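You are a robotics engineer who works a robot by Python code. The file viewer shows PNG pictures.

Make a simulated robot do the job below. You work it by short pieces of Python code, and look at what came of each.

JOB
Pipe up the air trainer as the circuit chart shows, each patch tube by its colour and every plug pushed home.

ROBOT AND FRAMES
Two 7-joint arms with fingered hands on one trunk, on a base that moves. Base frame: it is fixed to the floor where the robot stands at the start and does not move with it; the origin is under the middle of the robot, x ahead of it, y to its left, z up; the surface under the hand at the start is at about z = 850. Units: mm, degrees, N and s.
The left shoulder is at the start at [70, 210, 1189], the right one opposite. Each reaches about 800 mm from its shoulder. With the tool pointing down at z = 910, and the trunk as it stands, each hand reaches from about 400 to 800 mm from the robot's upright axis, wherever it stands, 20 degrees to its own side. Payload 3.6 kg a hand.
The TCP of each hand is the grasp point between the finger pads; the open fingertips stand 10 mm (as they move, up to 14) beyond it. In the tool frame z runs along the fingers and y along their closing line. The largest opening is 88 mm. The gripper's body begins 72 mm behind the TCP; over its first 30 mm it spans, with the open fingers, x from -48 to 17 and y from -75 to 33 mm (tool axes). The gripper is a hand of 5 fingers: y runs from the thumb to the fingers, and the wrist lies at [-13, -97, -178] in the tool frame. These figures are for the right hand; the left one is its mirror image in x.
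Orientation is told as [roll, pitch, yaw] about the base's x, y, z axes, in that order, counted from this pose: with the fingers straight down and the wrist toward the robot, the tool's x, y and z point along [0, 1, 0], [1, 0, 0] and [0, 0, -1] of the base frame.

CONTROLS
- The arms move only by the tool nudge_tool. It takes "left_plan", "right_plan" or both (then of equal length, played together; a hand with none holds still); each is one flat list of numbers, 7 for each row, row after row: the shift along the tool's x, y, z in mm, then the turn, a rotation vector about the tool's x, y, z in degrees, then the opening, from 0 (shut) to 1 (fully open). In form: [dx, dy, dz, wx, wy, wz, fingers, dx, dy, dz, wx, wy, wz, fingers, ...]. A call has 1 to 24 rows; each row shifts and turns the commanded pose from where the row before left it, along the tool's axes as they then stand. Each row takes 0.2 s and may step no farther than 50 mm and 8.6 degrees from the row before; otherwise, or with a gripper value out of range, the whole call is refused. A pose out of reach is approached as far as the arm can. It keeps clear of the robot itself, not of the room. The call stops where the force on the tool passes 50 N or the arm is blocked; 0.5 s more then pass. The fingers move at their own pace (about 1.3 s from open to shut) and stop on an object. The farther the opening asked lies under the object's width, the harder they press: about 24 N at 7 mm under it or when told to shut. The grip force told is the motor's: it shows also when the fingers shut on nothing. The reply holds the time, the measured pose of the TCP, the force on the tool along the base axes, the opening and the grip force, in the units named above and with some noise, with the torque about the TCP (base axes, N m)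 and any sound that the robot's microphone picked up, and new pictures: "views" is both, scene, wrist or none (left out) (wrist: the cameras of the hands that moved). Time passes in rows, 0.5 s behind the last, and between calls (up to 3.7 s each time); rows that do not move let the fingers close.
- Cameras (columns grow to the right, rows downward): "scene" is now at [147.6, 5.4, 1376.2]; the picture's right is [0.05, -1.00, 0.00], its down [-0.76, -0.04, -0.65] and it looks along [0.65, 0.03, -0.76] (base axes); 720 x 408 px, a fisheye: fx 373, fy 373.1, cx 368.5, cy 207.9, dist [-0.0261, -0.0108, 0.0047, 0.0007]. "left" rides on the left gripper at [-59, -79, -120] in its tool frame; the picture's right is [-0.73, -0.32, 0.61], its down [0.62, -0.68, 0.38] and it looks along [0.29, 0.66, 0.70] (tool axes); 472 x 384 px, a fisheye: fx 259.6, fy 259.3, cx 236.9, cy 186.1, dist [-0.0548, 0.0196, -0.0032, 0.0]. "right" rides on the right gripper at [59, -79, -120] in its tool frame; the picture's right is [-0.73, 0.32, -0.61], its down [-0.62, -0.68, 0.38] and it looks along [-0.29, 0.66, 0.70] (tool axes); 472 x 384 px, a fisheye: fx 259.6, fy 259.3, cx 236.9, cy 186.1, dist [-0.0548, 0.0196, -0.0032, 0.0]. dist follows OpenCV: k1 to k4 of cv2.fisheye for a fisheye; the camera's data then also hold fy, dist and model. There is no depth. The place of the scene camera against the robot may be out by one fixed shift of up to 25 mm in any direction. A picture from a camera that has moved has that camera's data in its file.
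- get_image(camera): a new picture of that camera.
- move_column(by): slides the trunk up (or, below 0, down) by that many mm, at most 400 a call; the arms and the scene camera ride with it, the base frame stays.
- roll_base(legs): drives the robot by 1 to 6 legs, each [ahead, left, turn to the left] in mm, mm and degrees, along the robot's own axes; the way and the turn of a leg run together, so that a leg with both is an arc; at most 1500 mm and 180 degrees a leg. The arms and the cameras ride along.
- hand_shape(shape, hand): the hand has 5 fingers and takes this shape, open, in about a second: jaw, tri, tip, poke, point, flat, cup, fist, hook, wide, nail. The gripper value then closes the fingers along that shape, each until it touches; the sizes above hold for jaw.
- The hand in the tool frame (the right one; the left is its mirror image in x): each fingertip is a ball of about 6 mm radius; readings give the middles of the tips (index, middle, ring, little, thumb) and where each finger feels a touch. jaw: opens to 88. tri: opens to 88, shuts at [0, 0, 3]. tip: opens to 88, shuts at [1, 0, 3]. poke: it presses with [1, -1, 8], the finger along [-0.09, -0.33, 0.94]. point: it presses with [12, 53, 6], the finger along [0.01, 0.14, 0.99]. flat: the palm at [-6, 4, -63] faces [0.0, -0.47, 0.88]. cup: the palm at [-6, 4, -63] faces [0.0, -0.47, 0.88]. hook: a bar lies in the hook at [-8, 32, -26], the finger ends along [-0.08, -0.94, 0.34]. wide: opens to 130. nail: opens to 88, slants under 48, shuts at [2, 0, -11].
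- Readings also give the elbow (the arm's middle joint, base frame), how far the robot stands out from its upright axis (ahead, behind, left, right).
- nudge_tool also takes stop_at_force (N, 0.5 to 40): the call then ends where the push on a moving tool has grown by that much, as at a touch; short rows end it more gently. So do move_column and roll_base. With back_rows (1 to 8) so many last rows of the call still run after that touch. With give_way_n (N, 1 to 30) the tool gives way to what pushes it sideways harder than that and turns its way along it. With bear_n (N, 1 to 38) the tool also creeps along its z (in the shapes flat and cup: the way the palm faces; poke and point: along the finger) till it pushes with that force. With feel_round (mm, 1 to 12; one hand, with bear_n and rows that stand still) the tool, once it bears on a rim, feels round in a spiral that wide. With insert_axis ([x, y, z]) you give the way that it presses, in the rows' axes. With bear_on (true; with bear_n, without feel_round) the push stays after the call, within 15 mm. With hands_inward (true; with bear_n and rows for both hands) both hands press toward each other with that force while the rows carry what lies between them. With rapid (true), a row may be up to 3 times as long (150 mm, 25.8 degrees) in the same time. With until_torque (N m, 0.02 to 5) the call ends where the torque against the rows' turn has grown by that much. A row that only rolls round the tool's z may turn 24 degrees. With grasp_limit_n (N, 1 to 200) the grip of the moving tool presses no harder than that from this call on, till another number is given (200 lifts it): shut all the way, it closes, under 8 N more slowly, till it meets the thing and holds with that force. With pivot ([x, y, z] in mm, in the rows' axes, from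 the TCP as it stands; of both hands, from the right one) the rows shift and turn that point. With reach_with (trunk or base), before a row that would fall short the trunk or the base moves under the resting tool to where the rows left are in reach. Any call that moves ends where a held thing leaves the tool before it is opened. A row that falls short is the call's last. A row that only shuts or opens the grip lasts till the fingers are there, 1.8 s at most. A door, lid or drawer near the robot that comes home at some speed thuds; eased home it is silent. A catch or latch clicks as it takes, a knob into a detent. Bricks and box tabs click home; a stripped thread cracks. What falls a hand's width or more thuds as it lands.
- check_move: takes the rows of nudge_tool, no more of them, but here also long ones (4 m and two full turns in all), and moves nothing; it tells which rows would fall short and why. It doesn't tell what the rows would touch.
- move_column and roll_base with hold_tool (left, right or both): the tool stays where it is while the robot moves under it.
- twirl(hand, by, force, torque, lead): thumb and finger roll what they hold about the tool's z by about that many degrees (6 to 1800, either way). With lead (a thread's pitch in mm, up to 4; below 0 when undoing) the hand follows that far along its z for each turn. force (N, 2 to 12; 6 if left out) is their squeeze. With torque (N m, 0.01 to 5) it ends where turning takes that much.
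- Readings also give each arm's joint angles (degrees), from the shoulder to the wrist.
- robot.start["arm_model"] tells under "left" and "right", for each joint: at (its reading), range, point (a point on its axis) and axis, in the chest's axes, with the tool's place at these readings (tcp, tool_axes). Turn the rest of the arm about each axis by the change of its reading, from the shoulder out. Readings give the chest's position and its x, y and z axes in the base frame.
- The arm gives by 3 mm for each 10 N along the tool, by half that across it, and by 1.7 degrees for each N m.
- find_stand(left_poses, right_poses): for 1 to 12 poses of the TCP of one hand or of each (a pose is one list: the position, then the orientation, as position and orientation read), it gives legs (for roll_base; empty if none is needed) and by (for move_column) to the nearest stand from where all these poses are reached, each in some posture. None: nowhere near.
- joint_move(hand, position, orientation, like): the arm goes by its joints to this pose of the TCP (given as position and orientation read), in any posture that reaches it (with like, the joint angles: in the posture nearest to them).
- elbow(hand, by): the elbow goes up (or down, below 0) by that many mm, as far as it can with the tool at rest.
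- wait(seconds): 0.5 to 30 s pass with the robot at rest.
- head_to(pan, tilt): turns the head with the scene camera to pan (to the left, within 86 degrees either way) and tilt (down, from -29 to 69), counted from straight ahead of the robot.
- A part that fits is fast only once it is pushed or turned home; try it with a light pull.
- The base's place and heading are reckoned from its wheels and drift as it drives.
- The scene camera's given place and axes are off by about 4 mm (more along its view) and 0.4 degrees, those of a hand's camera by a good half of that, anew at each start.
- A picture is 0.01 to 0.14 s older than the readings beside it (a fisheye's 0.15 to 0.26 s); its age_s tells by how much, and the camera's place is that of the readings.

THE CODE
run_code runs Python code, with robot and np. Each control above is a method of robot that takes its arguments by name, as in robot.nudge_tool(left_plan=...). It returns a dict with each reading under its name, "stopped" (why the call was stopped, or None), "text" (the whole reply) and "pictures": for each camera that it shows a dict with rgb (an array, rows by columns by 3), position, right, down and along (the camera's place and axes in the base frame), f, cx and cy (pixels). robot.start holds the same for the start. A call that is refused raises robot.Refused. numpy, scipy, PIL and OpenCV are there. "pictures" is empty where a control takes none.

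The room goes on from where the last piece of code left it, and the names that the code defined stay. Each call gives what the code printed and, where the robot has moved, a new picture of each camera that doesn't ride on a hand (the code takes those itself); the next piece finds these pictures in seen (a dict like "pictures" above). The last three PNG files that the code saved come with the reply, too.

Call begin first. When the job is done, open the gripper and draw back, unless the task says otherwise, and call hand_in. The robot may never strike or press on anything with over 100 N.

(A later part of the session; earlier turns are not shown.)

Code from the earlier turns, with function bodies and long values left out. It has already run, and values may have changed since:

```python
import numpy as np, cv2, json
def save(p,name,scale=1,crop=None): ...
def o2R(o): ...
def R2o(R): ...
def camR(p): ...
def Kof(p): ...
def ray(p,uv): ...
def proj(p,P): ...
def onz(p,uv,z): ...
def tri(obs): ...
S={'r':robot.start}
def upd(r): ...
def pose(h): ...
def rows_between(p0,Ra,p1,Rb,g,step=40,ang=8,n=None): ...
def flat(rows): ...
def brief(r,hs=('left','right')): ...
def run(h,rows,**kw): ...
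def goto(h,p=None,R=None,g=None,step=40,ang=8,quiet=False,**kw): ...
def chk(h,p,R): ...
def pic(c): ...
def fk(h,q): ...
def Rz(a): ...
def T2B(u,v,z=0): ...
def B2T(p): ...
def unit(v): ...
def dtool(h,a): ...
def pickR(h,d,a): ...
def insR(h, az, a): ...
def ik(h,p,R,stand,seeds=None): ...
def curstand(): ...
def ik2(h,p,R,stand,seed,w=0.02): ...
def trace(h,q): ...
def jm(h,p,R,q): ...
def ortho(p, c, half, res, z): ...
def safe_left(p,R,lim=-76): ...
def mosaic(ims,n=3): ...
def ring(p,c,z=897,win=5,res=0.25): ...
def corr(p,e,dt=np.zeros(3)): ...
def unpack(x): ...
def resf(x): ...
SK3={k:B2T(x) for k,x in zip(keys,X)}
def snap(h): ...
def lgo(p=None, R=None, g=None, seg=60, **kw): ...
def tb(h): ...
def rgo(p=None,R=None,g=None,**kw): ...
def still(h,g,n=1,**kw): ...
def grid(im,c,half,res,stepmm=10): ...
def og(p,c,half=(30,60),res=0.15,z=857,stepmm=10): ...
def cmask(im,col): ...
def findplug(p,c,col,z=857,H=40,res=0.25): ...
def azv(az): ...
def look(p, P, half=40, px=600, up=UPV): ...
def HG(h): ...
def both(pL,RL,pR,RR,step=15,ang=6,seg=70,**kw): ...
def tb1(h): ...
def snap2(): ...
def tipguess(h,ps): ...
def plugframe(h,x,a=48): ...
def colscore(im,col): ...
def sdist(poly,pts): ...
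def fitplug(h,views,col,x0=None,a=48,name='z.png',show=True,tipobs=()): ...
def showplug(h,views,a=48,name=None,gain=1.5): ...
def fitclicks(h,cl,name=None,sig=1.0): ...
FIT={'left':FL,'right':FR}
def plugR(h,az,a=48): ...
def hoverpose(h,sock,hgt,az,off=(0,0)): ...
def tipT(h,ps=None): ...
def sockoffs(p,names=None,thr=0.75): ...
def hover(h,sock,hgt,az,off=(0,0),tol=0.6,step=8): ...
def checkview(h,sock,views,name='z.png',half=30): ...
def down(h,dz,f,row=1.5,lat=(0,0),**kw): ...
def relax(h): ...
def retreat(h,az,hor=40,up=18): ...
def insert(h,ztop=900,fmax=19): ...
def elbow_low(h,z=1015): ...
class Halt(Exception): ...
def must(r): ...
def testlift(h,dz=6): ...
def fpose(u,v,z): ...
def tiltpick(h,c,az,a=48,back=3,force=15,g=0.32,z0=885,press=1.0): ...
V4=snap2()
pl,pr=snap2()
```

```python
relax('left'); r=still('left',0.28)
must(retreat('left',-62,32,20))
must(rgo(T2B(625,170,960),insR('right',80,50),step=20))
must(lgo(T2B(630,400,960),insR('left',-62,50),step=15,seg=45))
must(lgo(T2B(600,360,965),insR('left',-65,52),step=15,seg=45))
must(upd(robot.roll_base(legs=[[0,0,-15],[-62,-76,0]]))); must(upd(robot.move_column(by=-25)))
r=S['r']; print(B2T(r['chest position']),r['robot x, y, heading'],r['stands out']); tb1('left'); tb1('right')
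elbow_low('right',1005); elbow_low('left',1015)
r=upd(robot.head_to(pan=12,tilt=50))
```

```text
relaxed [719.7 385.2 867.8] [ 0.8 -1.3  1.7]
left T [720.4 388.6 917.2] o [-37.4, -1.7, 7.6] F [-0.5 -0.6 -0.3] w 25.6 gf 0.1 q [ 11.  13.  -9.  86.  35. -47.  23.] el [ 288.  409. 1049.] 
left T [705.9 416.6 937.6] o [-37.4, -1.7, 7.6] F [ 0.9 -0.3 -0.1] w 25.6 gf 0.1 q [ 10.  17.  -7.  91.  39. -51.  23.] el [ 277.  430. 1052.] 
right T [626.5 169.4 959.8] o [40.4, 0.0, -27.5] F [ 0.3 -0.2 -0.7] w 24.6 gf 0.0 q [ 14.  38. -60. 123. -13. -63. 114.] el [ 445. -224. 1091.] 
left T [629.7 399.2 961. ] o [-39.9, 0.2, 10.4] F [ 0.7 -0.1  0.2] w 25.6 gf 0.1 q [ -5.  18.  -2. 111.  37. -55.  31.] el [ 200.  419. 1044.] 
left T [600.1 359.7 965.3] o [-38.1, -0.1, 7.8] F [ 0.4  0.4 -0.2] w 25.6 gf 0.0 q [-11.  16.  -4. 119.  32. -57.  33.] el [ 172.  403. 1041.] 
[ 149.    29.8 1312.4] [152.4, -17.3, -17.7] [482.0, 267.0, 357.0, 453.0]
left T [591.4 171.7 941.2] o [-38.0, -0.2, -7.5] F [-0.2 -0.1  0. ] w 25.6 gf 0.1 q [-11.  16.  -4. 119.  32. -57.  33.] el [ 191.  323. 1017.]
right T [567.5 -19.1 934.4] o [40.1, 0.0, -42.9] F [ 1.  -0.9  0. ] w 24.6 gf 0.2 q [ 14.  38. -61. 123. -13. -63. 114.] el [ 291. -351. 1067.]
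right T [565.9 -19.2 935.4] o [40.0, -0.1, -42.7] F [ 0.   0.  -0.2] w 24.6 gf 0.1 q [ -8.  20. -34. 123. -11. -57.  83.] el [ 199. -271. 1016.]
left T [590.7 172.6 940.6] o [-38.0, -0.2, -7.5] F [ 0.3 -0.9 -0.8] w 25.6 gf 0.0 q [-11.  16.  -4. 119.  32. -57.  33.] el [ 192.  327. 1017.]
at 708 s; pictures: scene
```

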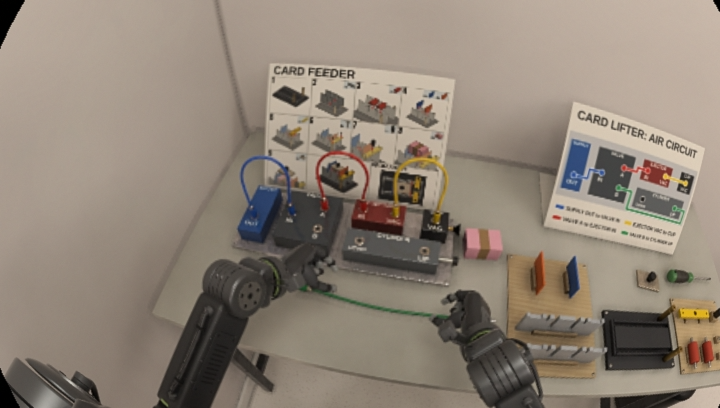

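```python
must(rgo(T2B(590,-70,905),insR('right',88,68),g=0.32))
must(rgo(T2B(594,-84,892),pickR('right',azv(-90),8)))
must(lgo(T2B(595,255,915),insR('left',-85,70),g=0.32))
must(lgo(T2B(600,262,895),pickR('left',azv(85),8)))
pl,pr=snap2(); print(findplug(pl,(603,246),'green',H=45),findplug(pr,(592,-98),'green'))
save(np.vstack([og(pl,(600,246),(30,60)),og(pr,(592,-98),(25,60))]),'o.png')
```

```text
right T [589.2 -70.7 903.8] o [21.9, -0.2, -19.3] F [-0.6  0.2 -0.1] w 30.3 gf 0.1 q [  8.  36. -40. 115.  16. -57.  60.] el [ 278. -344. 1059.] 
right T [594.8 -83.4 891.6] o [-7.8, 0.2, -17.3] F [ 1.1 -0.7  0.4] w 30.3 gf 0.0 q [  5.  14. -33. 111. -12. -80.  33.] el [ 264. -240. 1015.] 
left T [594.4 255.  914.1] o [-19.8, 0.0, -12.3] F [-0.3 -0.2  0.7] w 27.9 gf 0.1 q [ -8.  27.  -3. 116.  30. -62.  26.] el [ 207.  379. 1038.] 
left T [598.2 263.4 894.8] o [8.1, 0.0, -22.7] F [0.2 0.9 0.3] w 27.9 gf 0.0 q [ -2.  28. -17. 115.   7. -70.  20.] el [ 236.  378. 1034.] 
(array([602.2, 244.9]), np.float64(82.54619395653201), array([27.1, 15.9])) None
at 716 s; pictures: scene, o.png
```

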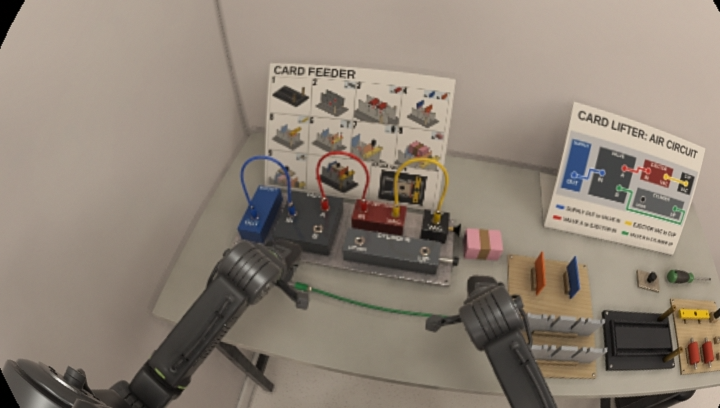

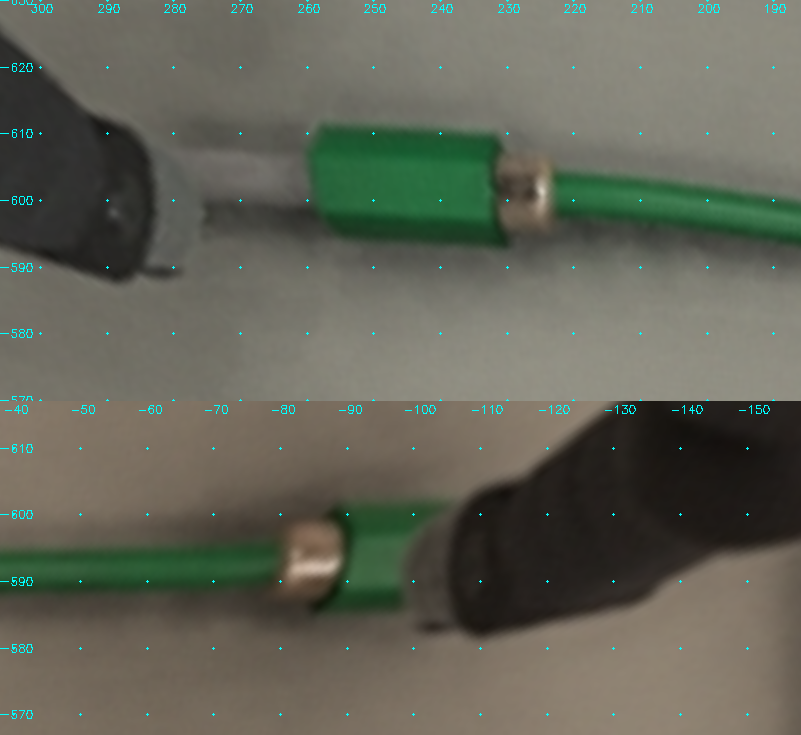

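```python
c=chk('right',T2B(594,-94,860),pickR('right',azv(-88),48))
if 'every row' not in c['text']: raise Halt('reach')
must(rgo(T2B(594,-92,885),pickR('right',azv(-88),28)))
r=tiltpick('right',(593.7,-99.7),-88,back=4,force=15,press=0.7)
must(testlift('right',9))
```

```text
every row is in reach
right fingertips at the last pose, as now bent (base frame): [[556.0, -274.0, 858.0], [541.0, -243.0, 892.0], [537.0, -246.0, 908.0], [535.0, -248.0, 918.0], [516.0, -263.0, 860.0]]
right T [593.  -92.5 886. ] o [-28.0, 0.3, -15.6] F [-0.8  0.4  0.7] w 30.3 gf 0.0 q [  1.   1. -31. 104. -38. -81.  18.] el [ 244. -169. 1006.] 
right T [593.1 -91.4 885.2] o [-48.2, -0.1, -15.7] F [-1.2 -0.1  0.2] w 30.3 gf 0.1 q [  1.  -6. -33.  92. -61. -81.  15.] el [ 246. -130. 1008.] 
right T [594.4 -94.2 869.9] o [-47.7, -0.1, -15.2] F [-0.2 -0.9  0. ] w 30.3 gf 0.0 q [  2.  -5. -34.  90. -59. -80.  18.] el [ 247. -139. 1010.] 
right T [593.7 -93.9 857.9] o [-47.9, -0.1, -15.7] F [ 0.1 -0.6  0.5] w 23.8 gf 7.0 q [  3.  -4. -36.  87. -58. -81.  21.] el [ 252. -142. 1009.] stopped in row 6 (right hand): the force on the tool changed by as much as was asked; the commanded pose now lies on the row's line, as far along as the tool got
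   > right_touch: [[2.3, 11.2, 4.8], -, -, -, [2.1, -5.4, 2.2]]
right T [593.8 -94.3 858.8] o [-47.9, -0.1, -15.7] F [ 0.4 -0.1  0.8] w 25.2 gf 0.0 q [  3.  -4. -36.  87. -58. -81.  21.] el [ 252. -142. 1009.]
right T [593.5 -93.  859.7] o [-47.9, -0.2, -15.6] F [1.8 0.  3.2] w 4.5 gf 8.7 q [  3.  -4. -36.  87. -58. -81.  21.] el [ 252. -142. 1009.] 
   > right_touch: [[0.6, 12.4, 7.6], -, -, -, [0.3, -6.8, 4.2]]
right T [595.  -94.2 860.3] o [-48.1, -0.2, -15.7] F [ 0.9 -1.3  6. ] w 5.5 gf 14.6 q [  3.  -4. -36.  87. -58. -81.  21.] el [ 252. -142. 1009.] 
   > right_touch: [[1.8, 8.2, 6.1], -, -, -, [1.6, -7.0, 3.2]]
[1.5, 9.6, 4.3] [0.4, -11.7, 2.4]
right T [594.7 -93.7 866.4] o [-48.0, 0.1, -15.6] F [-0.2  0.7 -0.3] w 4.7 gf 7.0 q [  2.  -4. -34.  89. -59. -81.  19.] el [ 251. -142. 1008.] 
   > right_touch: [[-0.5, 6.8, 2.8], -, -, -, [0.5, -6.8, 4.4]]
[0.2, 10.3, 4.2] [1.4, -11.9, 2.9] None
at 727 s; pictures: scene, r.png
```

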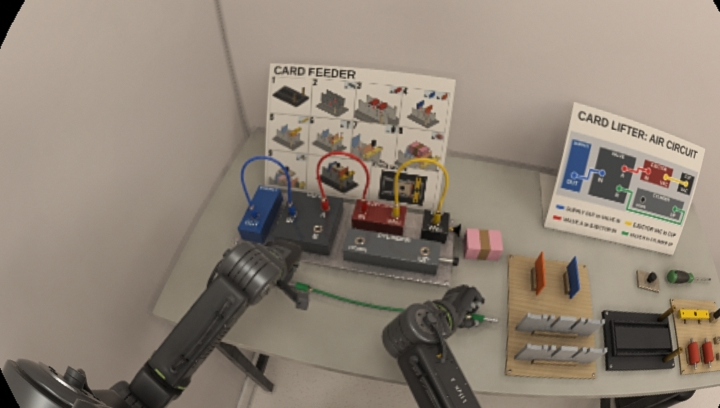

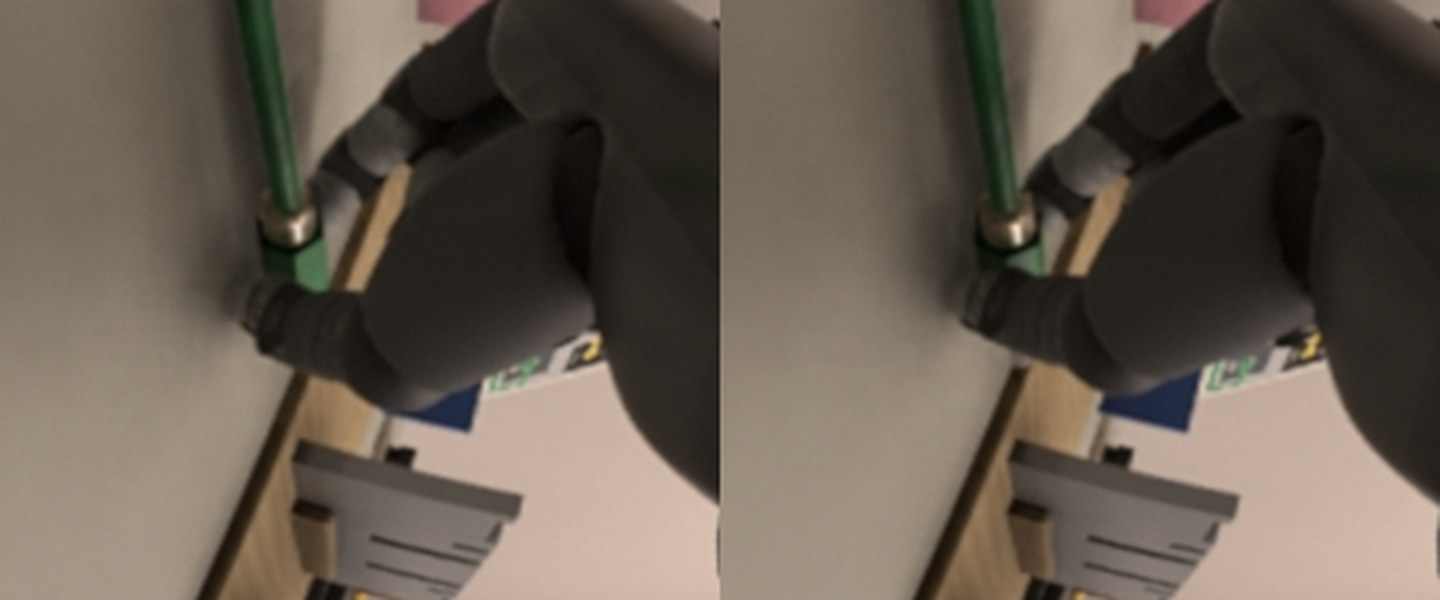

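```python
must(rgo(T2B(594,-94,880),step=6))
must(rgo(T2B(594,-84,897),pickR('right',azv(-90),20),step=10,ang=5))
must(rgo(T2B(592,-68,900),pickR('right',azv(-90),-5),step=10,ang=5))
pl,pr=snap2(); f=findplug(pl,(602,245),'green'); print(f)
save(og(pl,(602,245),(25,60)),'o.png')
```

```text
right T [593.  -94.7 880.8] o [-48.0, 0.1, -15.6] F [0.1 0.1 0.3] w 4.7 gf 6.7 q [  1.  -5. -33.  92. -60. -81.  16.] el [ 248. -137. 1010.] 
   > right_touch: [[0.2, 6.1, 3.3], -, -, -, [1.0, -6.7, 3.2]]
right T [595.2 -86.2 896.9] o [-20.1, 0.0, -17.5] F [ 0.1 -0.1 -0.8] w 4.8 gf 7.0 q [ -1.  -2. -26. 108. -33. -80.  16.] el [ 239. -155. 1006.] 
   > right_touch: [[-0.3, 5.7, 3.1], -, -, -, [0.9, -7.1, 4.1]]
right T [592.7 -67.3 899.2] o [4.9, -0.2, -17.6] F [ 0.7 -0.1 -0.3] w 6.9 gf 6.4 q [ -3.   4. -19. 114.  -6. -73.  22.] el [ 226. -192. 1004.] 
   > right_touch: [[0.0, 6.4, 2.7], -, -, -, [1.2, -6.6, 2.9]]
(array([601.1, 246.7]), np.float64(81.70364473626016), array([27.2, 15.7]))
at 732 s; pictures: scene, o.png
```

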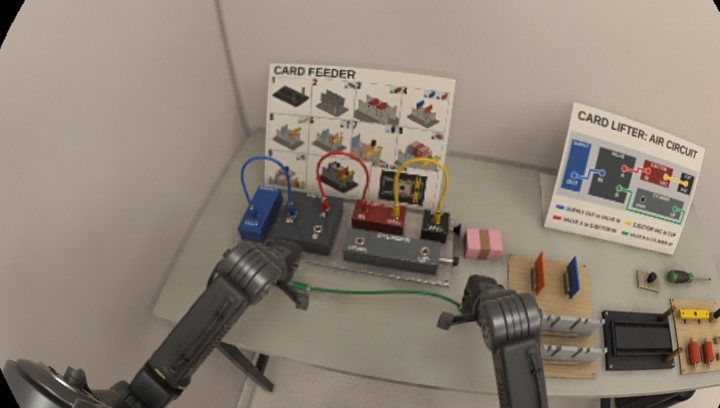

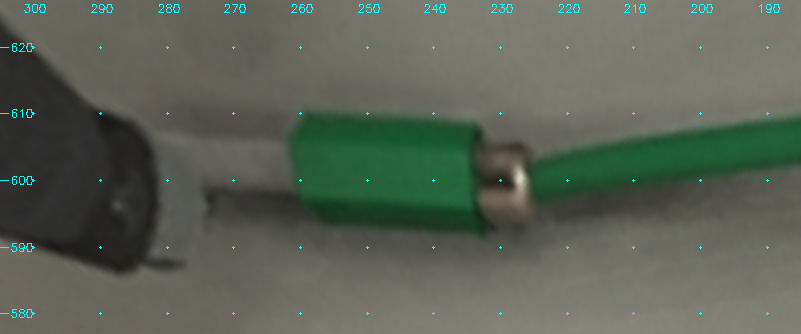

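```python
c=chk('left',T2B(601,243,860),pickR('left',azv(86),48))
if 'every row' not in c['text']: raise Halt('reach')
r=tiltpick('left',(601.1,246.7),86,back=2,force=15,press=0.8)
must(testlift('left',9))
```

```text
every row is in reach
left fingertips at the last pose, as now bent (base frame): [[664.0, 45.0, 860.0], [632.0, 29.0, 894.0], [632.0, 34.0, 908.0], [632.0, 37.0, 919.0], [626.0, 60.0, 860.0]]
left T [602.4 242.5 883. ] o [47.8, -0.1, -21.5] F [ 0.3  0.3 -0.2] w 27.9 gf 0.1 q [  0.   9. -30. 101. -47. -79.  13.] el [ 241.  275. 1006.] 
   > right_touch: [[0.3, 6.4, 2.8], -, -, -, [0.4, -7.4, 2.8]]
left T [599.8 241.6 871.3] o [47.8, -0.1, -21.5] F [ 0.  -0.4 -0.1] w 27.9 gf 0.0 q [ -2.   6. -27.  99. -50. -75.  13.] el [ 232.  259. 1006.] 
   > right_touch: [[-0.4, 6.5, 2.9], -, -, -, [0.5, -6.8, 3.0]]
left T [601.5 242.2 858.9] o [48.4, 0.2, -21.4] F [0.4 0.4 0.1] w 29.2 gf 0.0 q [ -1.   6. -27.  96. -51. -73.  15.] el [ 235.  256. 1004.] stopped in row 7 (left hand): the force on the tool changed by as much as was asked; the commanded pose now lies on the row's line, as far along as the tool got
   > right_touch: [[-0.1, 5.8, 2.8], -, -, -, [1.0, -6.7, 2.9]]
left T [601.2 242.2 859.1] o [48.4, 0.2, -21.4] F [-0.5  0.  -0.1] w 29.5 gf 0.1 q [ -1.   6. -27.  96. -51. -73.  15.] el [ 235.  256. 1004.]
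left T [601.3 242.1 859.1] o [48.3, 0.1, -21.5] F [ 0.5 -0.   3.2] w 12.7 gf 0.1 q [ -1.   6. -27.  96. -51. -73.  15.] el [ 235.  256. 1004.] 
   > left_touch: [[-1.5, 13.9, 9.3], -, -, -, -]
   > right_touch: [[0.1, 6.2, 3.2], -, -, -, [0.8, -7.1, 3.1]]
left T [601.1 244.3 859.4] o [48.4, 0.0, -21.3] F [1.2 0.8 4.3] w 7.8 gf 15.4 q [ -1.   6. -27.  96. -51. -73.  15.] el [ 236.  261. 1005.] 
   > left_touch: [[-1.2, 6.6, 5.1], -, -, -, [-1.3, -7.5, 3.1]]
   > right_touch: [[-0.2, 6.2, 2.7], -, -, -, [1.1, -7.3, 3.4]]
[-1.2, 8.8, 3.0] [0.5, -11.9, 1.9]
left T [601.6 242.2 867.5] o [48.4, 0.1, -21.4] F [-0.3 -0.4  0.3] w 7.0 gf 6.5 q [ -2.   6. -27.  98. -50. -74.  13.] el [ 235.  261. 1005.] 
   > left_touch: [[-1.0, 5.3, 2.5], -, -, -, [-2.5, -9.2, 2.7]]
   > right_touch: [[0.7, 6.8, 4.2], -, -, -, [1.8, -6.0, 3.0]]
[-0.4, 7.7, 3.7] [-1.2, -13.6, 2.7] None
at 743 s; pictures: scene, r.png
```

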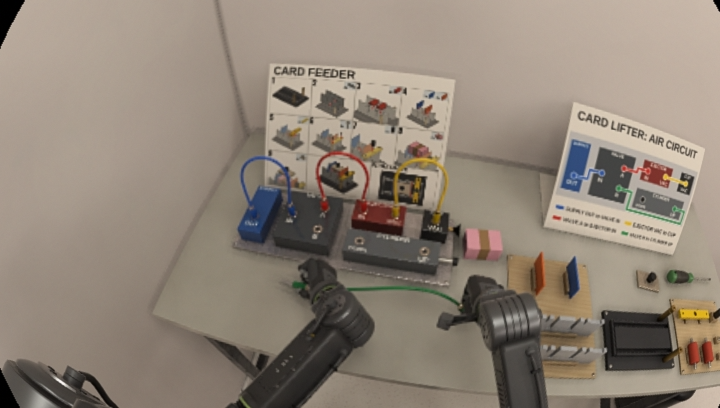

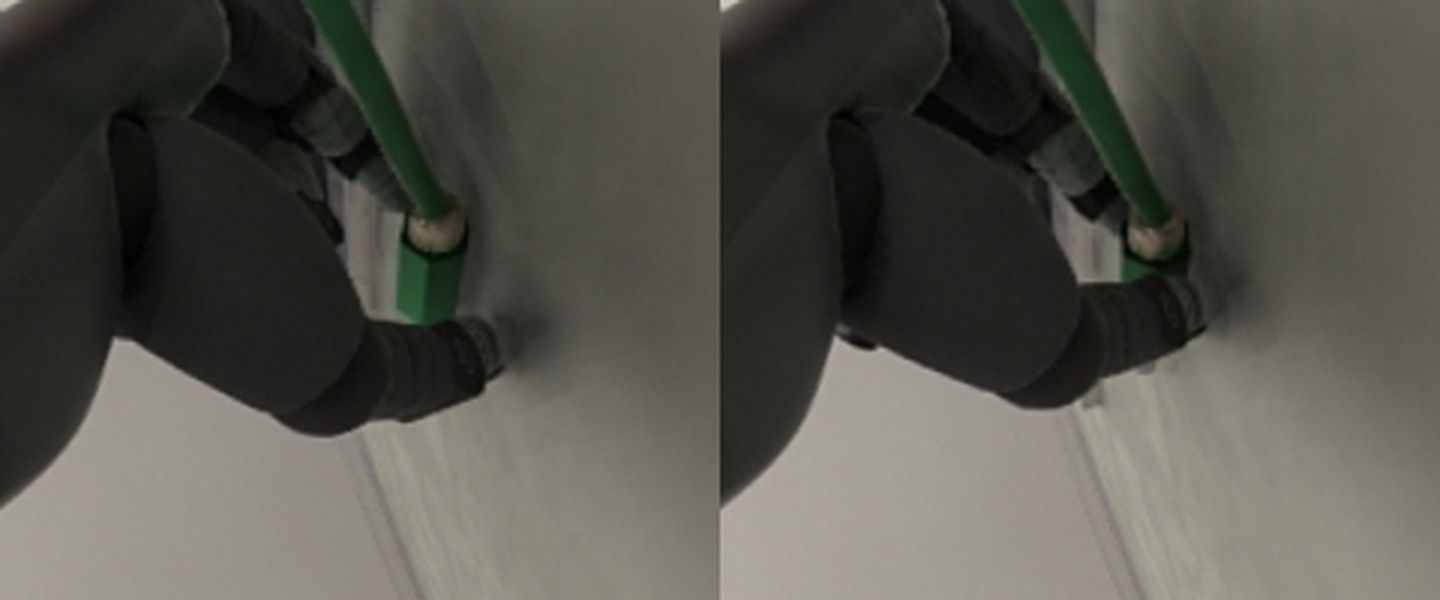

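```python
must(lgo(T2B(600,237,885),step=5))
must(lgo(T2B(592,205,912),pickR('left',azv(88),5),step=10,ang=6))
must(both(T2B(590,170,935),insR('left',-88,48),T2B(590,-15,935),insR('right',88,48)))
r=still('left',0.0,2,grasp_limit_n=20); r=still('right',0.0,2,grasp_limit_n=20)
must(both(T2B(630,145,965),insR('left',-78,48),T2B(675,35,975),insR('right',80,48)))
V2=snap2()
must(both(T2B(680,145,985),insR('left',-82,48),T2B(630,35,960),insR('right',85,48)))
V3=snap2()
for p in V2+V3: sockoffs(p,['B','UP','DOWN'])
showplug('right',[V2[1],V2[0],V3[0]],name='zr.png'); showplug('left',[V2[0],V2[1],V3[1]],name='zl.png')
```

```text
left T [601.4 237.6 883.9] o [48.4, 0.2, -21.6] F [-0.3 -0.7 -0.2] w 7.0 gf 6.6 q [ -2.   6. -27. 101. -50. -76.  11.] el [ 236.  258. 1008.] 
   > left_touch: [[-0.9, 5.3, 3.4], -, -, -, [-2.1, -8.5, 2.9]]
   > right_touch: [[1.0, 7.7, 3.4], -, -, -, [2.1, -7.3, 3.5]]
left T [591.8 206.2 913.9] o [4.9, 0.0, -19.6] F [-0.5  0.2  0.9] w 9.5 gf 6.8 q [ -4.   9. -13. 118.  -4. -77.  12.] el [ 223.  283. 1008.] 
   > left_touch: [[0.4, 5.7, 3.1], -, -, -, [-2.1, -7.8, 2.8]]
   > right_touch: [[1.1, 6.9, 4.4], -, -, -, [1.2, -7.1, 2.4]]
left T [590.3 170.8 933.7] o [-42.2, 0.1, -15.7] F [ 0.1 -0.4  0. ] w 9.4 gf 7.1 q [ -9.  14.   1. 114.  46. -60.  17.] el [ 202.  315. 1015.]
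right T [589.5 -14.2 935.3] o [42.1, -0.1, -19.5] F [-0.1 -1.2 -0.8] w 4.6 gf 6.4 q [ -5.  12. -16. 114.  29. -55.  33.] el [ 215. -237. 1007.] 
   > left_touch: [[-0.3, 4.4, 2.7], -, -, -, [-0.7, -6.9, 2.5]]
   > right_touch: [[1.4, 7.8, 3.6], -, -, -, [0.8, -6.3, 3.6]]
left T [590.2 170.7 933.8] o [-42.3, 0.0, -15.7] F [-0.   0.4  0.1] w 7.7 gf 9.1 q [ -9.  14.   1. 114.  46. -60.  17.] el [ 202.  315. 1015.] 
   > left_touch: [[0.1, 6.2, 2.7], -, -, -, [-1.0, -7.4, 2.8]]
   > right_touch: [[0.9, 6.6, 4.1], -, -, -, [1.0, -6.9, 3.6]]
right T [589.5 -14.2 935.3] o [42.1, -0.1, -19.5] F [-0.9 -0.5  0.5] w 5.4 gf 8.5 q [ -5.  12. -17. 114.  29. -55.  33.] el [ 215. -237. 1007.] 
   > left_touch: [[0.2, 4.7, 3.0], -, -, -, [0.0, -8.6, 2.7]]
   > right_touch: [[0.7, 7.3, 4.4], -, -, -, [1.6, -6.8, 2.5]]
left T [629.4 144.1 964. ] o [-42.1, 0.1, -5.3] F [-0.5 -0.3 -0.2] w 7.9 gf 8.9 q [ -3.  12.  -6. 116.  29. -60.  37.] el [ 227.  297. 1013.]
right T [675.3  34.1 973.8] o [42.0, 0.3, -27.3] F [ 0.7  1.  -0.2] w 5.4 gf 9.2 q [ 15.  12. -31. 103.  16. -56.  60.] el [ 320. -234. 1025.] 
   > left_touch: [[-0.3, 5.3, 3.5], -, -, -, [-1.2, -7.7, 2.9]]
   > right_touch: [[1.3, 6.3, 4.4], -, -, -, [2.8, -6.9, 3.0]]
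left T [680.9 145.4 984.6] o [-41.7, 0.1, -9.5] F [ 0.   0.3 -0.3] w 7.5 gf 9.3 q [  9.  13.  -7. 107.  35. -63.  34.] el [ 292.  305. 1024.]
right T [630.1  34.5 960.2] o [42.0, -0.1, -22.6] F [-0.9 -0.3 -0.3] w 5.4 gf 9.2 q [  9.  16. -33. 110.  18. -54.  58.] el [ 287. -251. 1020.] 
   > left_touch: [[0.3, 4.9, 2.6], -, -, -, [0.0, -7.9, 2.5]]
   > right_touch: [[1.4, 6.9, 4.4], -, -, -, [2.4, -6.0, 3.9]]
left UP[ 1.8 -3. ]0.79
right B[ 2.2 -2.5]0.80 DOWN[ 1.5 -3. ]0.81
left UP[-0.2 -2.7]0.90
right B[ 3. -2.]0.86 DOWN[ 2.2 -2.5]0.85
at 757 s; pictures: scene, zr.png, zl.png
```

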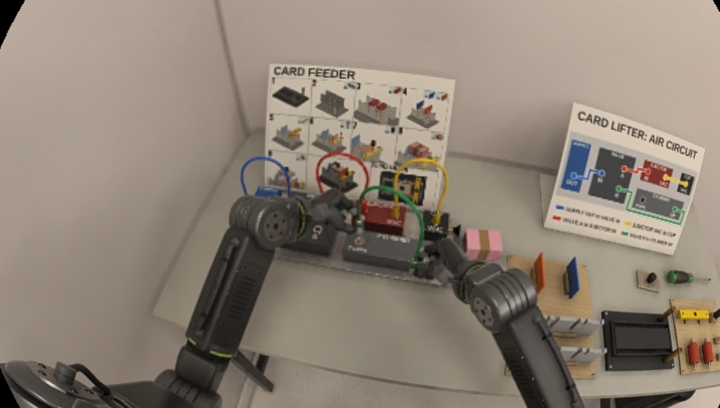

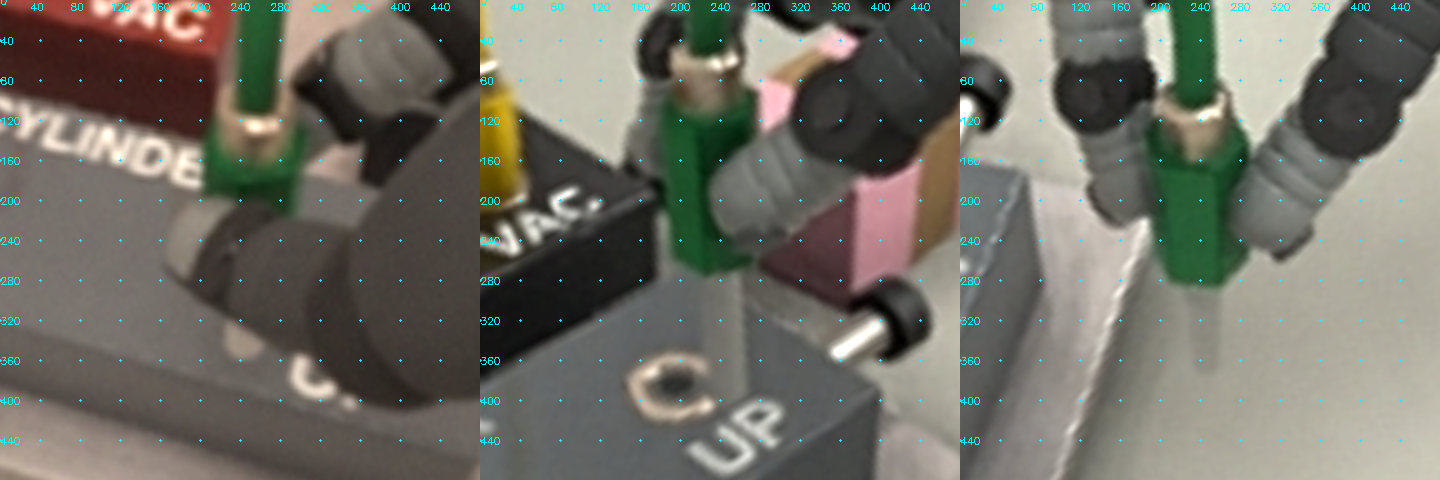

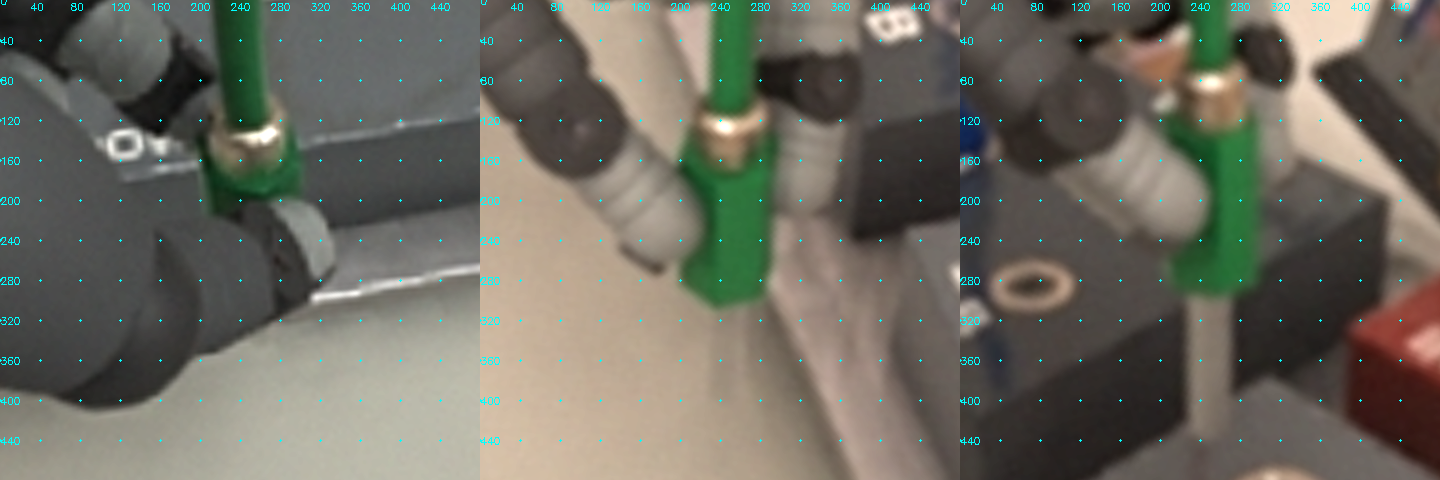

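```python
for k in SK3: SK3[k]=SK3[k]+np.array([1.7,-2.6,0])
FIT['right']=fitclicks('right',[[(257,109),(242,342)],[(228,50),(247,388)],[(233,100),(245,357)]])
FIT['left']=fitclicks('left',[[(246,121),None],[(251,109),(247,390)],[(253,70),(249,428)]])
must(both(*hoverpose('left',(675,135,900),20,-72),*hoverpose('right','UP',20,80)))
r=hover('right','UP',10,80); r=hover('right','UP',3,80)
pl,pr=snap2(); sockoffs(pl,['B','UP','DOWN']); sockoffs(pr,['B','UP','DOWN'])
checkview('right','UP',[pl,pr])
```

```text
right collar [ 11.7   1.2 -11.6] tilt deg [-0.5 -2.4] +- [0.4 0.4] L 61.8 tip [-31.3  -1.5  35.4] pinch along 18.6 off 1.8 offs [-0.   0.  -0.6 -1.2  0.5  0.7] chi2 11.3
left collar [-12.4  -0.2  -8.7] tilt deg [-1.2 -1.4] +- [0.6 0.6] L 62.2 tip [29.5 -1.8 39.9] pinch along 16.8 off 1.9 offs [-0.   0.   0.3  0.2  0.  -0.2] chi2 1.4
left T [674.1 138.1 969.7] o [-40.8, -1.3, 0.4] F [-0.3  0.1 -0.7] w 7.5 gf 9.2 q [  4.  14. -12. 111.  20. -57.  48.] el [ 268.  304. 1014.]
right T [704.7  17.8 966.7] o [42.6, -2.3, -27.6] F [-0.3 -0.3 -0.7] w 7.1 gf 9.6 q [ 18.  13. -30.  97.  19. -50.  57.] el [ 331. -233. 1033.] 
   > left_touch: [[-0.3, 4.8, 3.5], -, -, -, [-1.2, -7.9, 2.9]]
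   > right_touch: [[2.2, 6.0, 3.0], -, -, -, [2.6, -6.6, 3.5]]
right T [705.8  16.1 957.7] o [42.5, -2.2, -27.6] F [ 0.8  0.7 -0.7] w 6.5 gf 9.7 q [ 17.  13. -30.  96.  19. -48.  56.] el [ 328. -237. 1032.]
tip [706.3  16.9 910.4] target [705.6  18.5 909.8]
right T [704.3  18.4 951.3] o [42.2, -3.0, -27.6] F [-0.5 -0.3  0.6] w 6.5 gf 9.1 q [ 17.  13. -30.  95.  18. -47.  56.] el [ 325. -233. 1034.]
tip [705.3  18.8 904. ] target [705.6  18.5 902.8]
left 
right DOWN[-0.5 -1. ]0.86
at 765 s; pictures: scene, z.png
```

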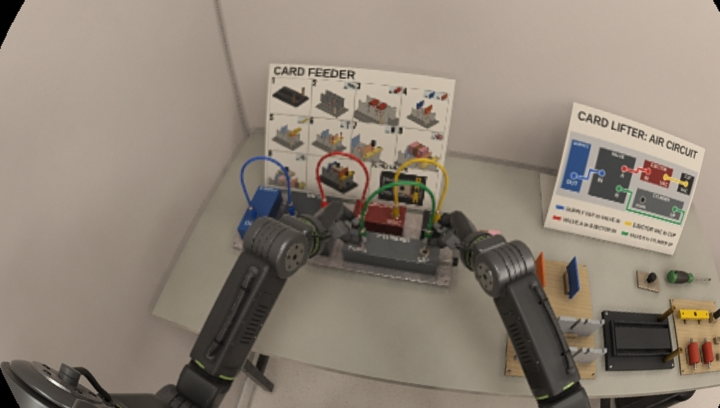

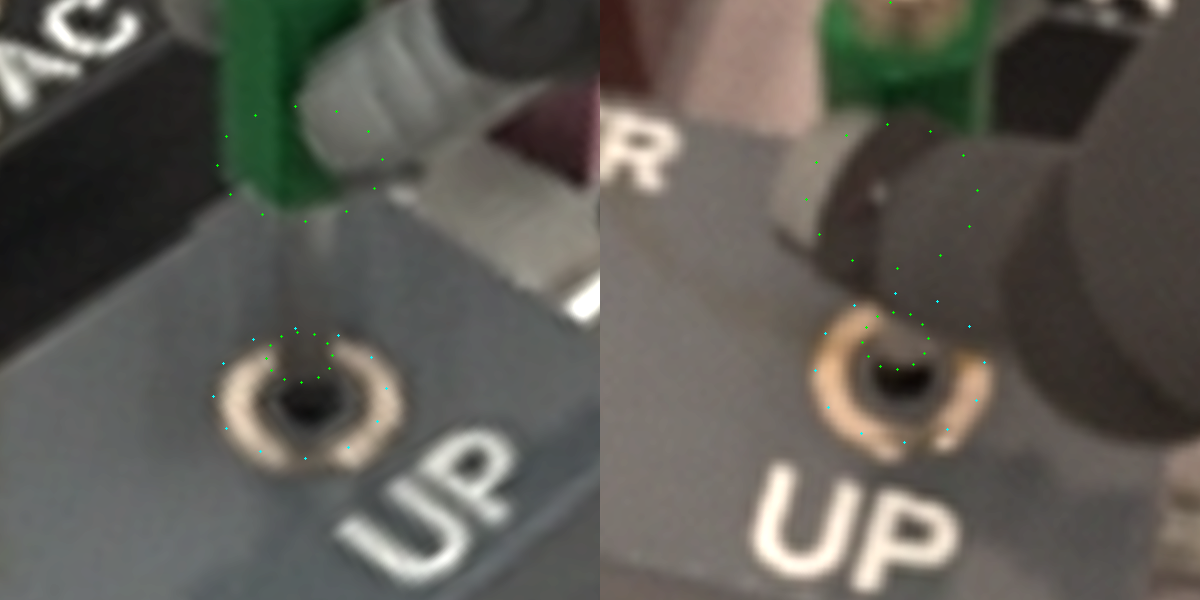

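```python
r=down('right',2,5,lat=(-0.8,-0.3))
ok=insert('right')
pl,pr=snap2(); checkview('right','UP',[pl,pr])
```

```text
tip [704.8  18.4 901.3] F [-0.4 -1.3  0.3] T [0.03, -0.01, 0.02] w 6.5 gf 9.0  ['right_touch: [[-1.2, 6.6, 3.2], -, -, -, [0.3, -6.5, 2.9]]']
tip [704.   19.1 894.9] F [-0.5 -0.3 -0.6] T [0.0, 0.0, 0.0] w 6.5 gf 9.1  ['right_touch: [[0.8, 6.9, 2.8], -, -, -, [0.6, -6.0, 3.3]]']
tip [704.3  18.3 891.2] F [ 0.3  0.4 -0.3] T [0.02, -0.04, -0.03] w 6.5 gf 8.9  ['right_touch: [[0.2, 7.4, 4.4], -, -, -, [0.9, -6.2, 2.8]]']
tip [703.3  18.2 888.8] F [ 0.5 -0.   2.2] T [0.02, -0.03, -0.01] w 6.0 gf 17.4  ['right_touch: [[0.4, 6.1, 3.9], -, -, -, [1.8, -5.6, 2.6]]']
tip [704.9  19.1 882.2] F [1.  0.8 4.6] T [0.02, -0.04, 0.0] w 4.9 gf 20.1  ['right_touch: [[-0.3, 7.3, 3.3], -, -, -, [0.9, -5.7, 1.5]]']
tip [704.9  19.9 881.9] F [ 0.4 -0.1  4. ] T [-0.01, -0.03, -0.03] w 4.9 gf 20.4  ['right_touch: [[0.6, 7.4, 4.0], -, -, -, [1.6, -5.7, 2.0]]']
tip [704.4  18.1 880.3] F [0.9 0.2 7.6] T [0.02, -0.02, 0.02] w 5.0 gf 19.8  ['right_touch: [[0.2, 7.1, 3.7], -, -, -, [1.5, -6.2, 2.7]]']
tip [703.8  19.6 879.8] F [-0.  -0.2  9.1] T [0.01, -0.02, 0.02] w 5.2 gf 19.5  ['right_touch: [[0.7, 7.4, 4.4], -, -, -, [0.9, -5.8, 0.7]]']
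tip [704.7  19.6 877. ] F [ 0.9 -1.6 11.7] T [0.01, -0.05, -0.02] w 5.2 gf 20.0  ['right_touch: [[0.8, 6.8, 4.4], -, -, -, [0.7, -6.2, 2.0]]']
tip [704.   17.7 875.1] F [ 0.7 -1.2 10.8] T [0.05, -0.05, 0.0] w 5.1 gf 19.6  ['right_touch: [[0.4, 6.3, 3.6], -, -, -, [1.9, -5.5, 2.8]]']
tip [705.4  18.4 872.3] F [ 0.5 -0.2 10.3] T [-0.0, -0.06, -0.01] w 5.1 gf 19.8  ['right_touch: [[0.6, 6.7, 3.9], -, -, -, [2.2, -5.7, 1.3]]']
tip [705.6  18.5 871. ] F [ 1.  -0.8 10.4] T [0.04, 0.01, 0.03] w 5.1 gf 20.2  ['right_touch: [[1.5, 6.9, 3.3], -, -, -, [1.7, -5.7, 2.4]]']
tip [705.4  18.3 867.6] F [ 2.4 -1.1 11.9] T [0.05, -0.08, 0.0] w 5.2 gf 19.5  ['right_touch: [[0.9, 6.2, 4.2], -, -, -, [2.1, -5.6, 2.3]]', 'heard: snap']
tip [705.   19.  866.6] F [ 2.3 -2.2 14.3] T [0.07, -0.02, 0.0] w 5.3 gf 20.0  ['right_touch: [[0.9, 6.7, 3.6], -, -, -, [1.7, -6.4, 2.0]]']
snapped True
at 780 s; pictures: scene, z.png
```

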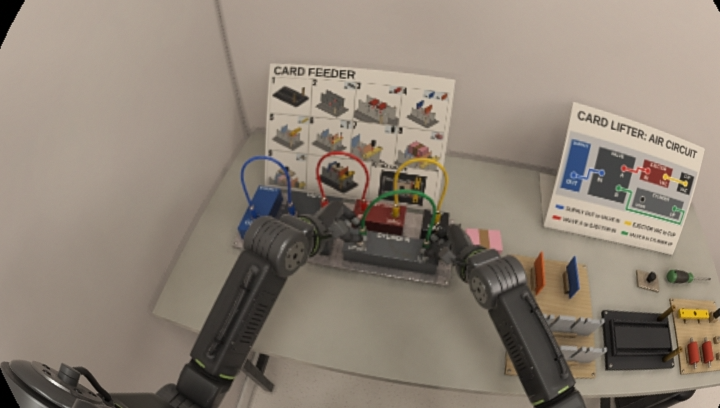

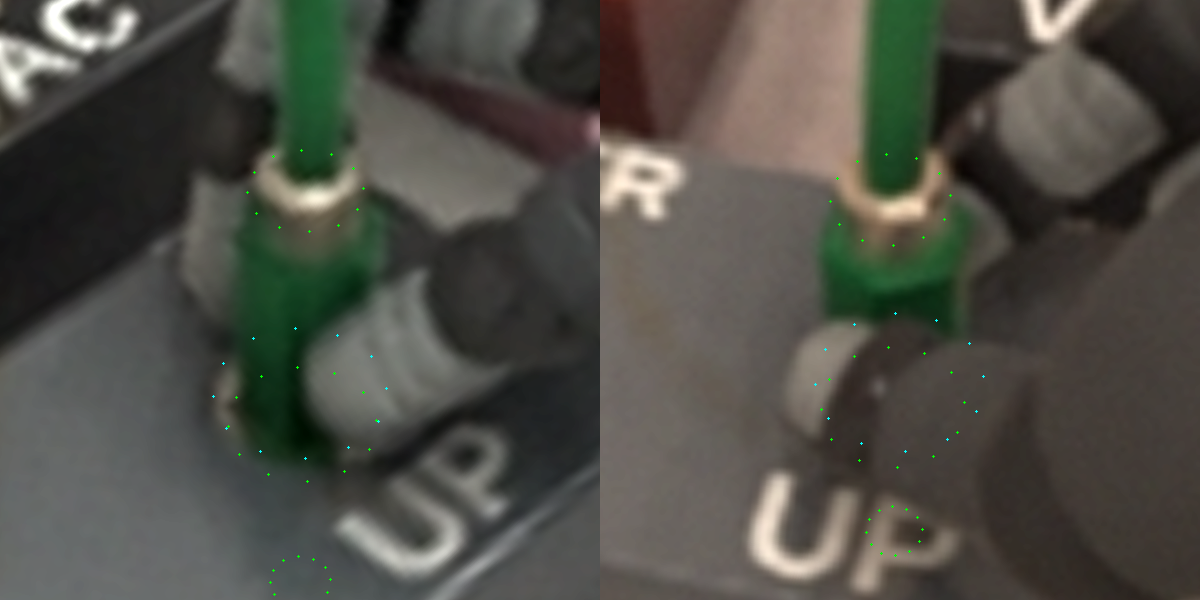

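```python
relax('right'); r=still('right',0.30)
must(retreat('right',80,40,22))
must(rgo(T2B(625,-15,950),insR('right',85,48),step=15))
must(lgo(*hoverpose('left',(675,215,900),22,-42),step=10,ang=5))
must(rgo(T2B(625,90,945),insR('right',85,48),step=15))
must(lgo(*hoverpose('left','B',18,-42,(-12,0)),step=8,stop_at_force=4))
V4=snap2(); sockoffs(V4[0],['B','DOWN']); sockoffs(V4[1],['B','DOWN'])
showplug('left',[V4[0],V4[1]],name='zl.png'); save(mosaic([V4[0]['rgb'],V4[1]['rgb']],2),'r.png',1.6)
```

```text
relaxed [703.9  17.8 870. ] [0.4 0.  0.6]
right T [705.   17.6 915.7] o [42.1, -2.9, -27.6] F [-0.1 -0.3 -0.3] w 25.9 gf 0.0 q [ 16.  13. -32.  90.  18. -41.  55.] el [ 321. -236. 1030.] 
   > left_touch: [[-2.5, 6.2, 3.3], -, -, -, [-1.8, -6.9, 3.8]]
right T [696.3 -21.3 938.1] o [42.1, -2.9, -27.6] F [ 0.3 -0.3 -0.3] w 25.9 gf 0.1 q [ 15.  19. -30.  97.  24. -44.  55.] el [ 313. -270. 1031.] 
   > left_touch: [[-2.1, 5.6, 3.8], -, -, -, [-2.9, -6.7, 3.1]]
right T [623.6 -16.3 950.4] o [42.3, -0.2, -22.3] F [-0.9  0.6 -0.2] w 25.9 gf 0.1 q [  7.  25. -30. 111.  26. -49.  55.] el [ 271. -298. 1034.] 
   > left_touch: [[-2.0, 6.5, 3.8], -, -, -, [-3.1, -6.7, 2.7]]
left T [671.9 218.1 972.3] o [-40.3, -1.4, 30.4] F [0.1 0.4 0.5] w 7.2 gf 8.3 q [ -1.  13. -11. 116.  -9. -63.  80.] el [ 241.  306. 1013.] 
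   > left_touch: [[-2.3, 6.5, 4.2], -, -, -, [-3.0, -6.9, 2.8]]
right T [626.9  90.4 945.1] o [41.9, 0.4, -22.8] F [ 0.4 -0.5 -0.6] w 25.9 gf 0.0 q [ 13.  12. -41. 103.  10. -52.  66.] el [ 304. -223. 1021.] 
   > left_touch: [[-2.3, 6.0, 3.9], -, -, -, [-3.4, -7.4, 2.9]]
left T [703.6 242.8 967.1] o [-40.9, -1.4, 30.4] F [-0.3 -0.7 -0.7] w 7.2 gf 9.2 q [  4.  15.  -9. 110.  -4. -60.  78.] el [ 267.  314. 1021.] 
   > left_touch: [[-1.5, 6.6, 4.2], -, -, -, [-4.1, -7.5, 2.9]]
left DOWN[-0.2  0. ]0.91
right B[0.5 1. ]0.87 DOWN[-0.2  0. ]0.84
at 798 s; pictures: scene, zl.png, r.png
```

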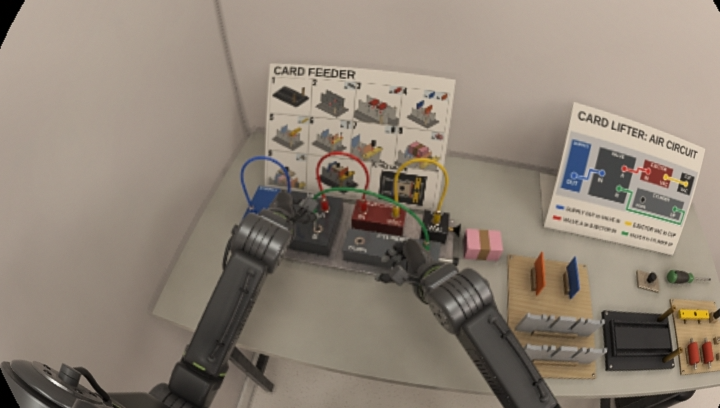

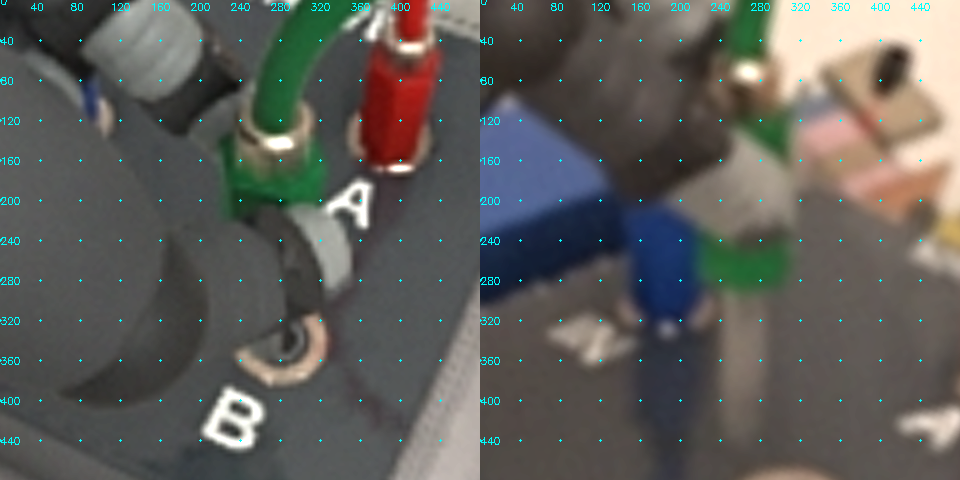

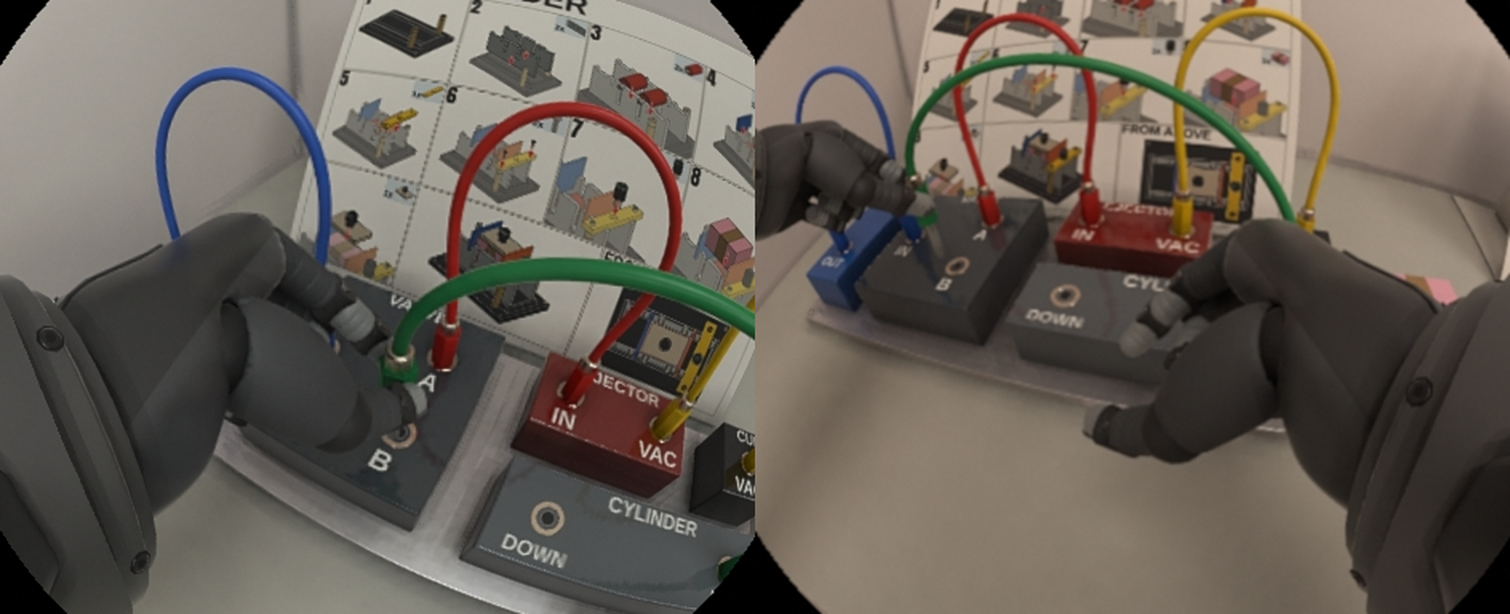

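```python
SK3['B']=SK3['B']+np.array([0.3,0.6,0])
FIT['left']=fitclicks('left',[[(276,120),None],[(265,60),(264,425)]])
r=hover('left','B',10,-42); r=hover('left','B',3,-42)
pl,pr=snap2(); sockoffs(pl,['B','DOWN']); sockoffs(pr,['B','DOWN'])
checkview('left','B',[pl,pr])
```

```text
left collar [-15.3  -3.   -9.2] tilt deg [-1.3 -0.1] +- [0.5 1.3] L 62.0 tip [26.5 -3.1 39.3] pinch along 19.1 off 4.2 offs [ 0.  -0.  -0.2  0.1] chi2 0.1
left T [715.3 246.7 956.7] o [-40.7, -0.1, 30.5] F [-0.1 -0.6  0.1] w 7.2 gf 9.2 q [  6.  15.  -9. 105.  -2. -58.  78.] el [ 277.  314. 1017.]
tip [717.4 240.7 909.6] target [717.8 239.1 910. ]
left T [715.  246.  951.1] o [-40.7, -0.1, 30.5] F [ 0.3 -0.2  0.2] w 7.2 gf 9.8 q [  5.  15.  -9. 104.  -3. -57.  78.] el [ 272.  313. 1018.]
tip [717.1 240.  904. ] target [717.8 239.1 903. ]
left DOWN[ 0.  -0.2]0.92
right DOWN[-0.2  0. ]0.85
at 806 s; pictures: scene, z.png
```

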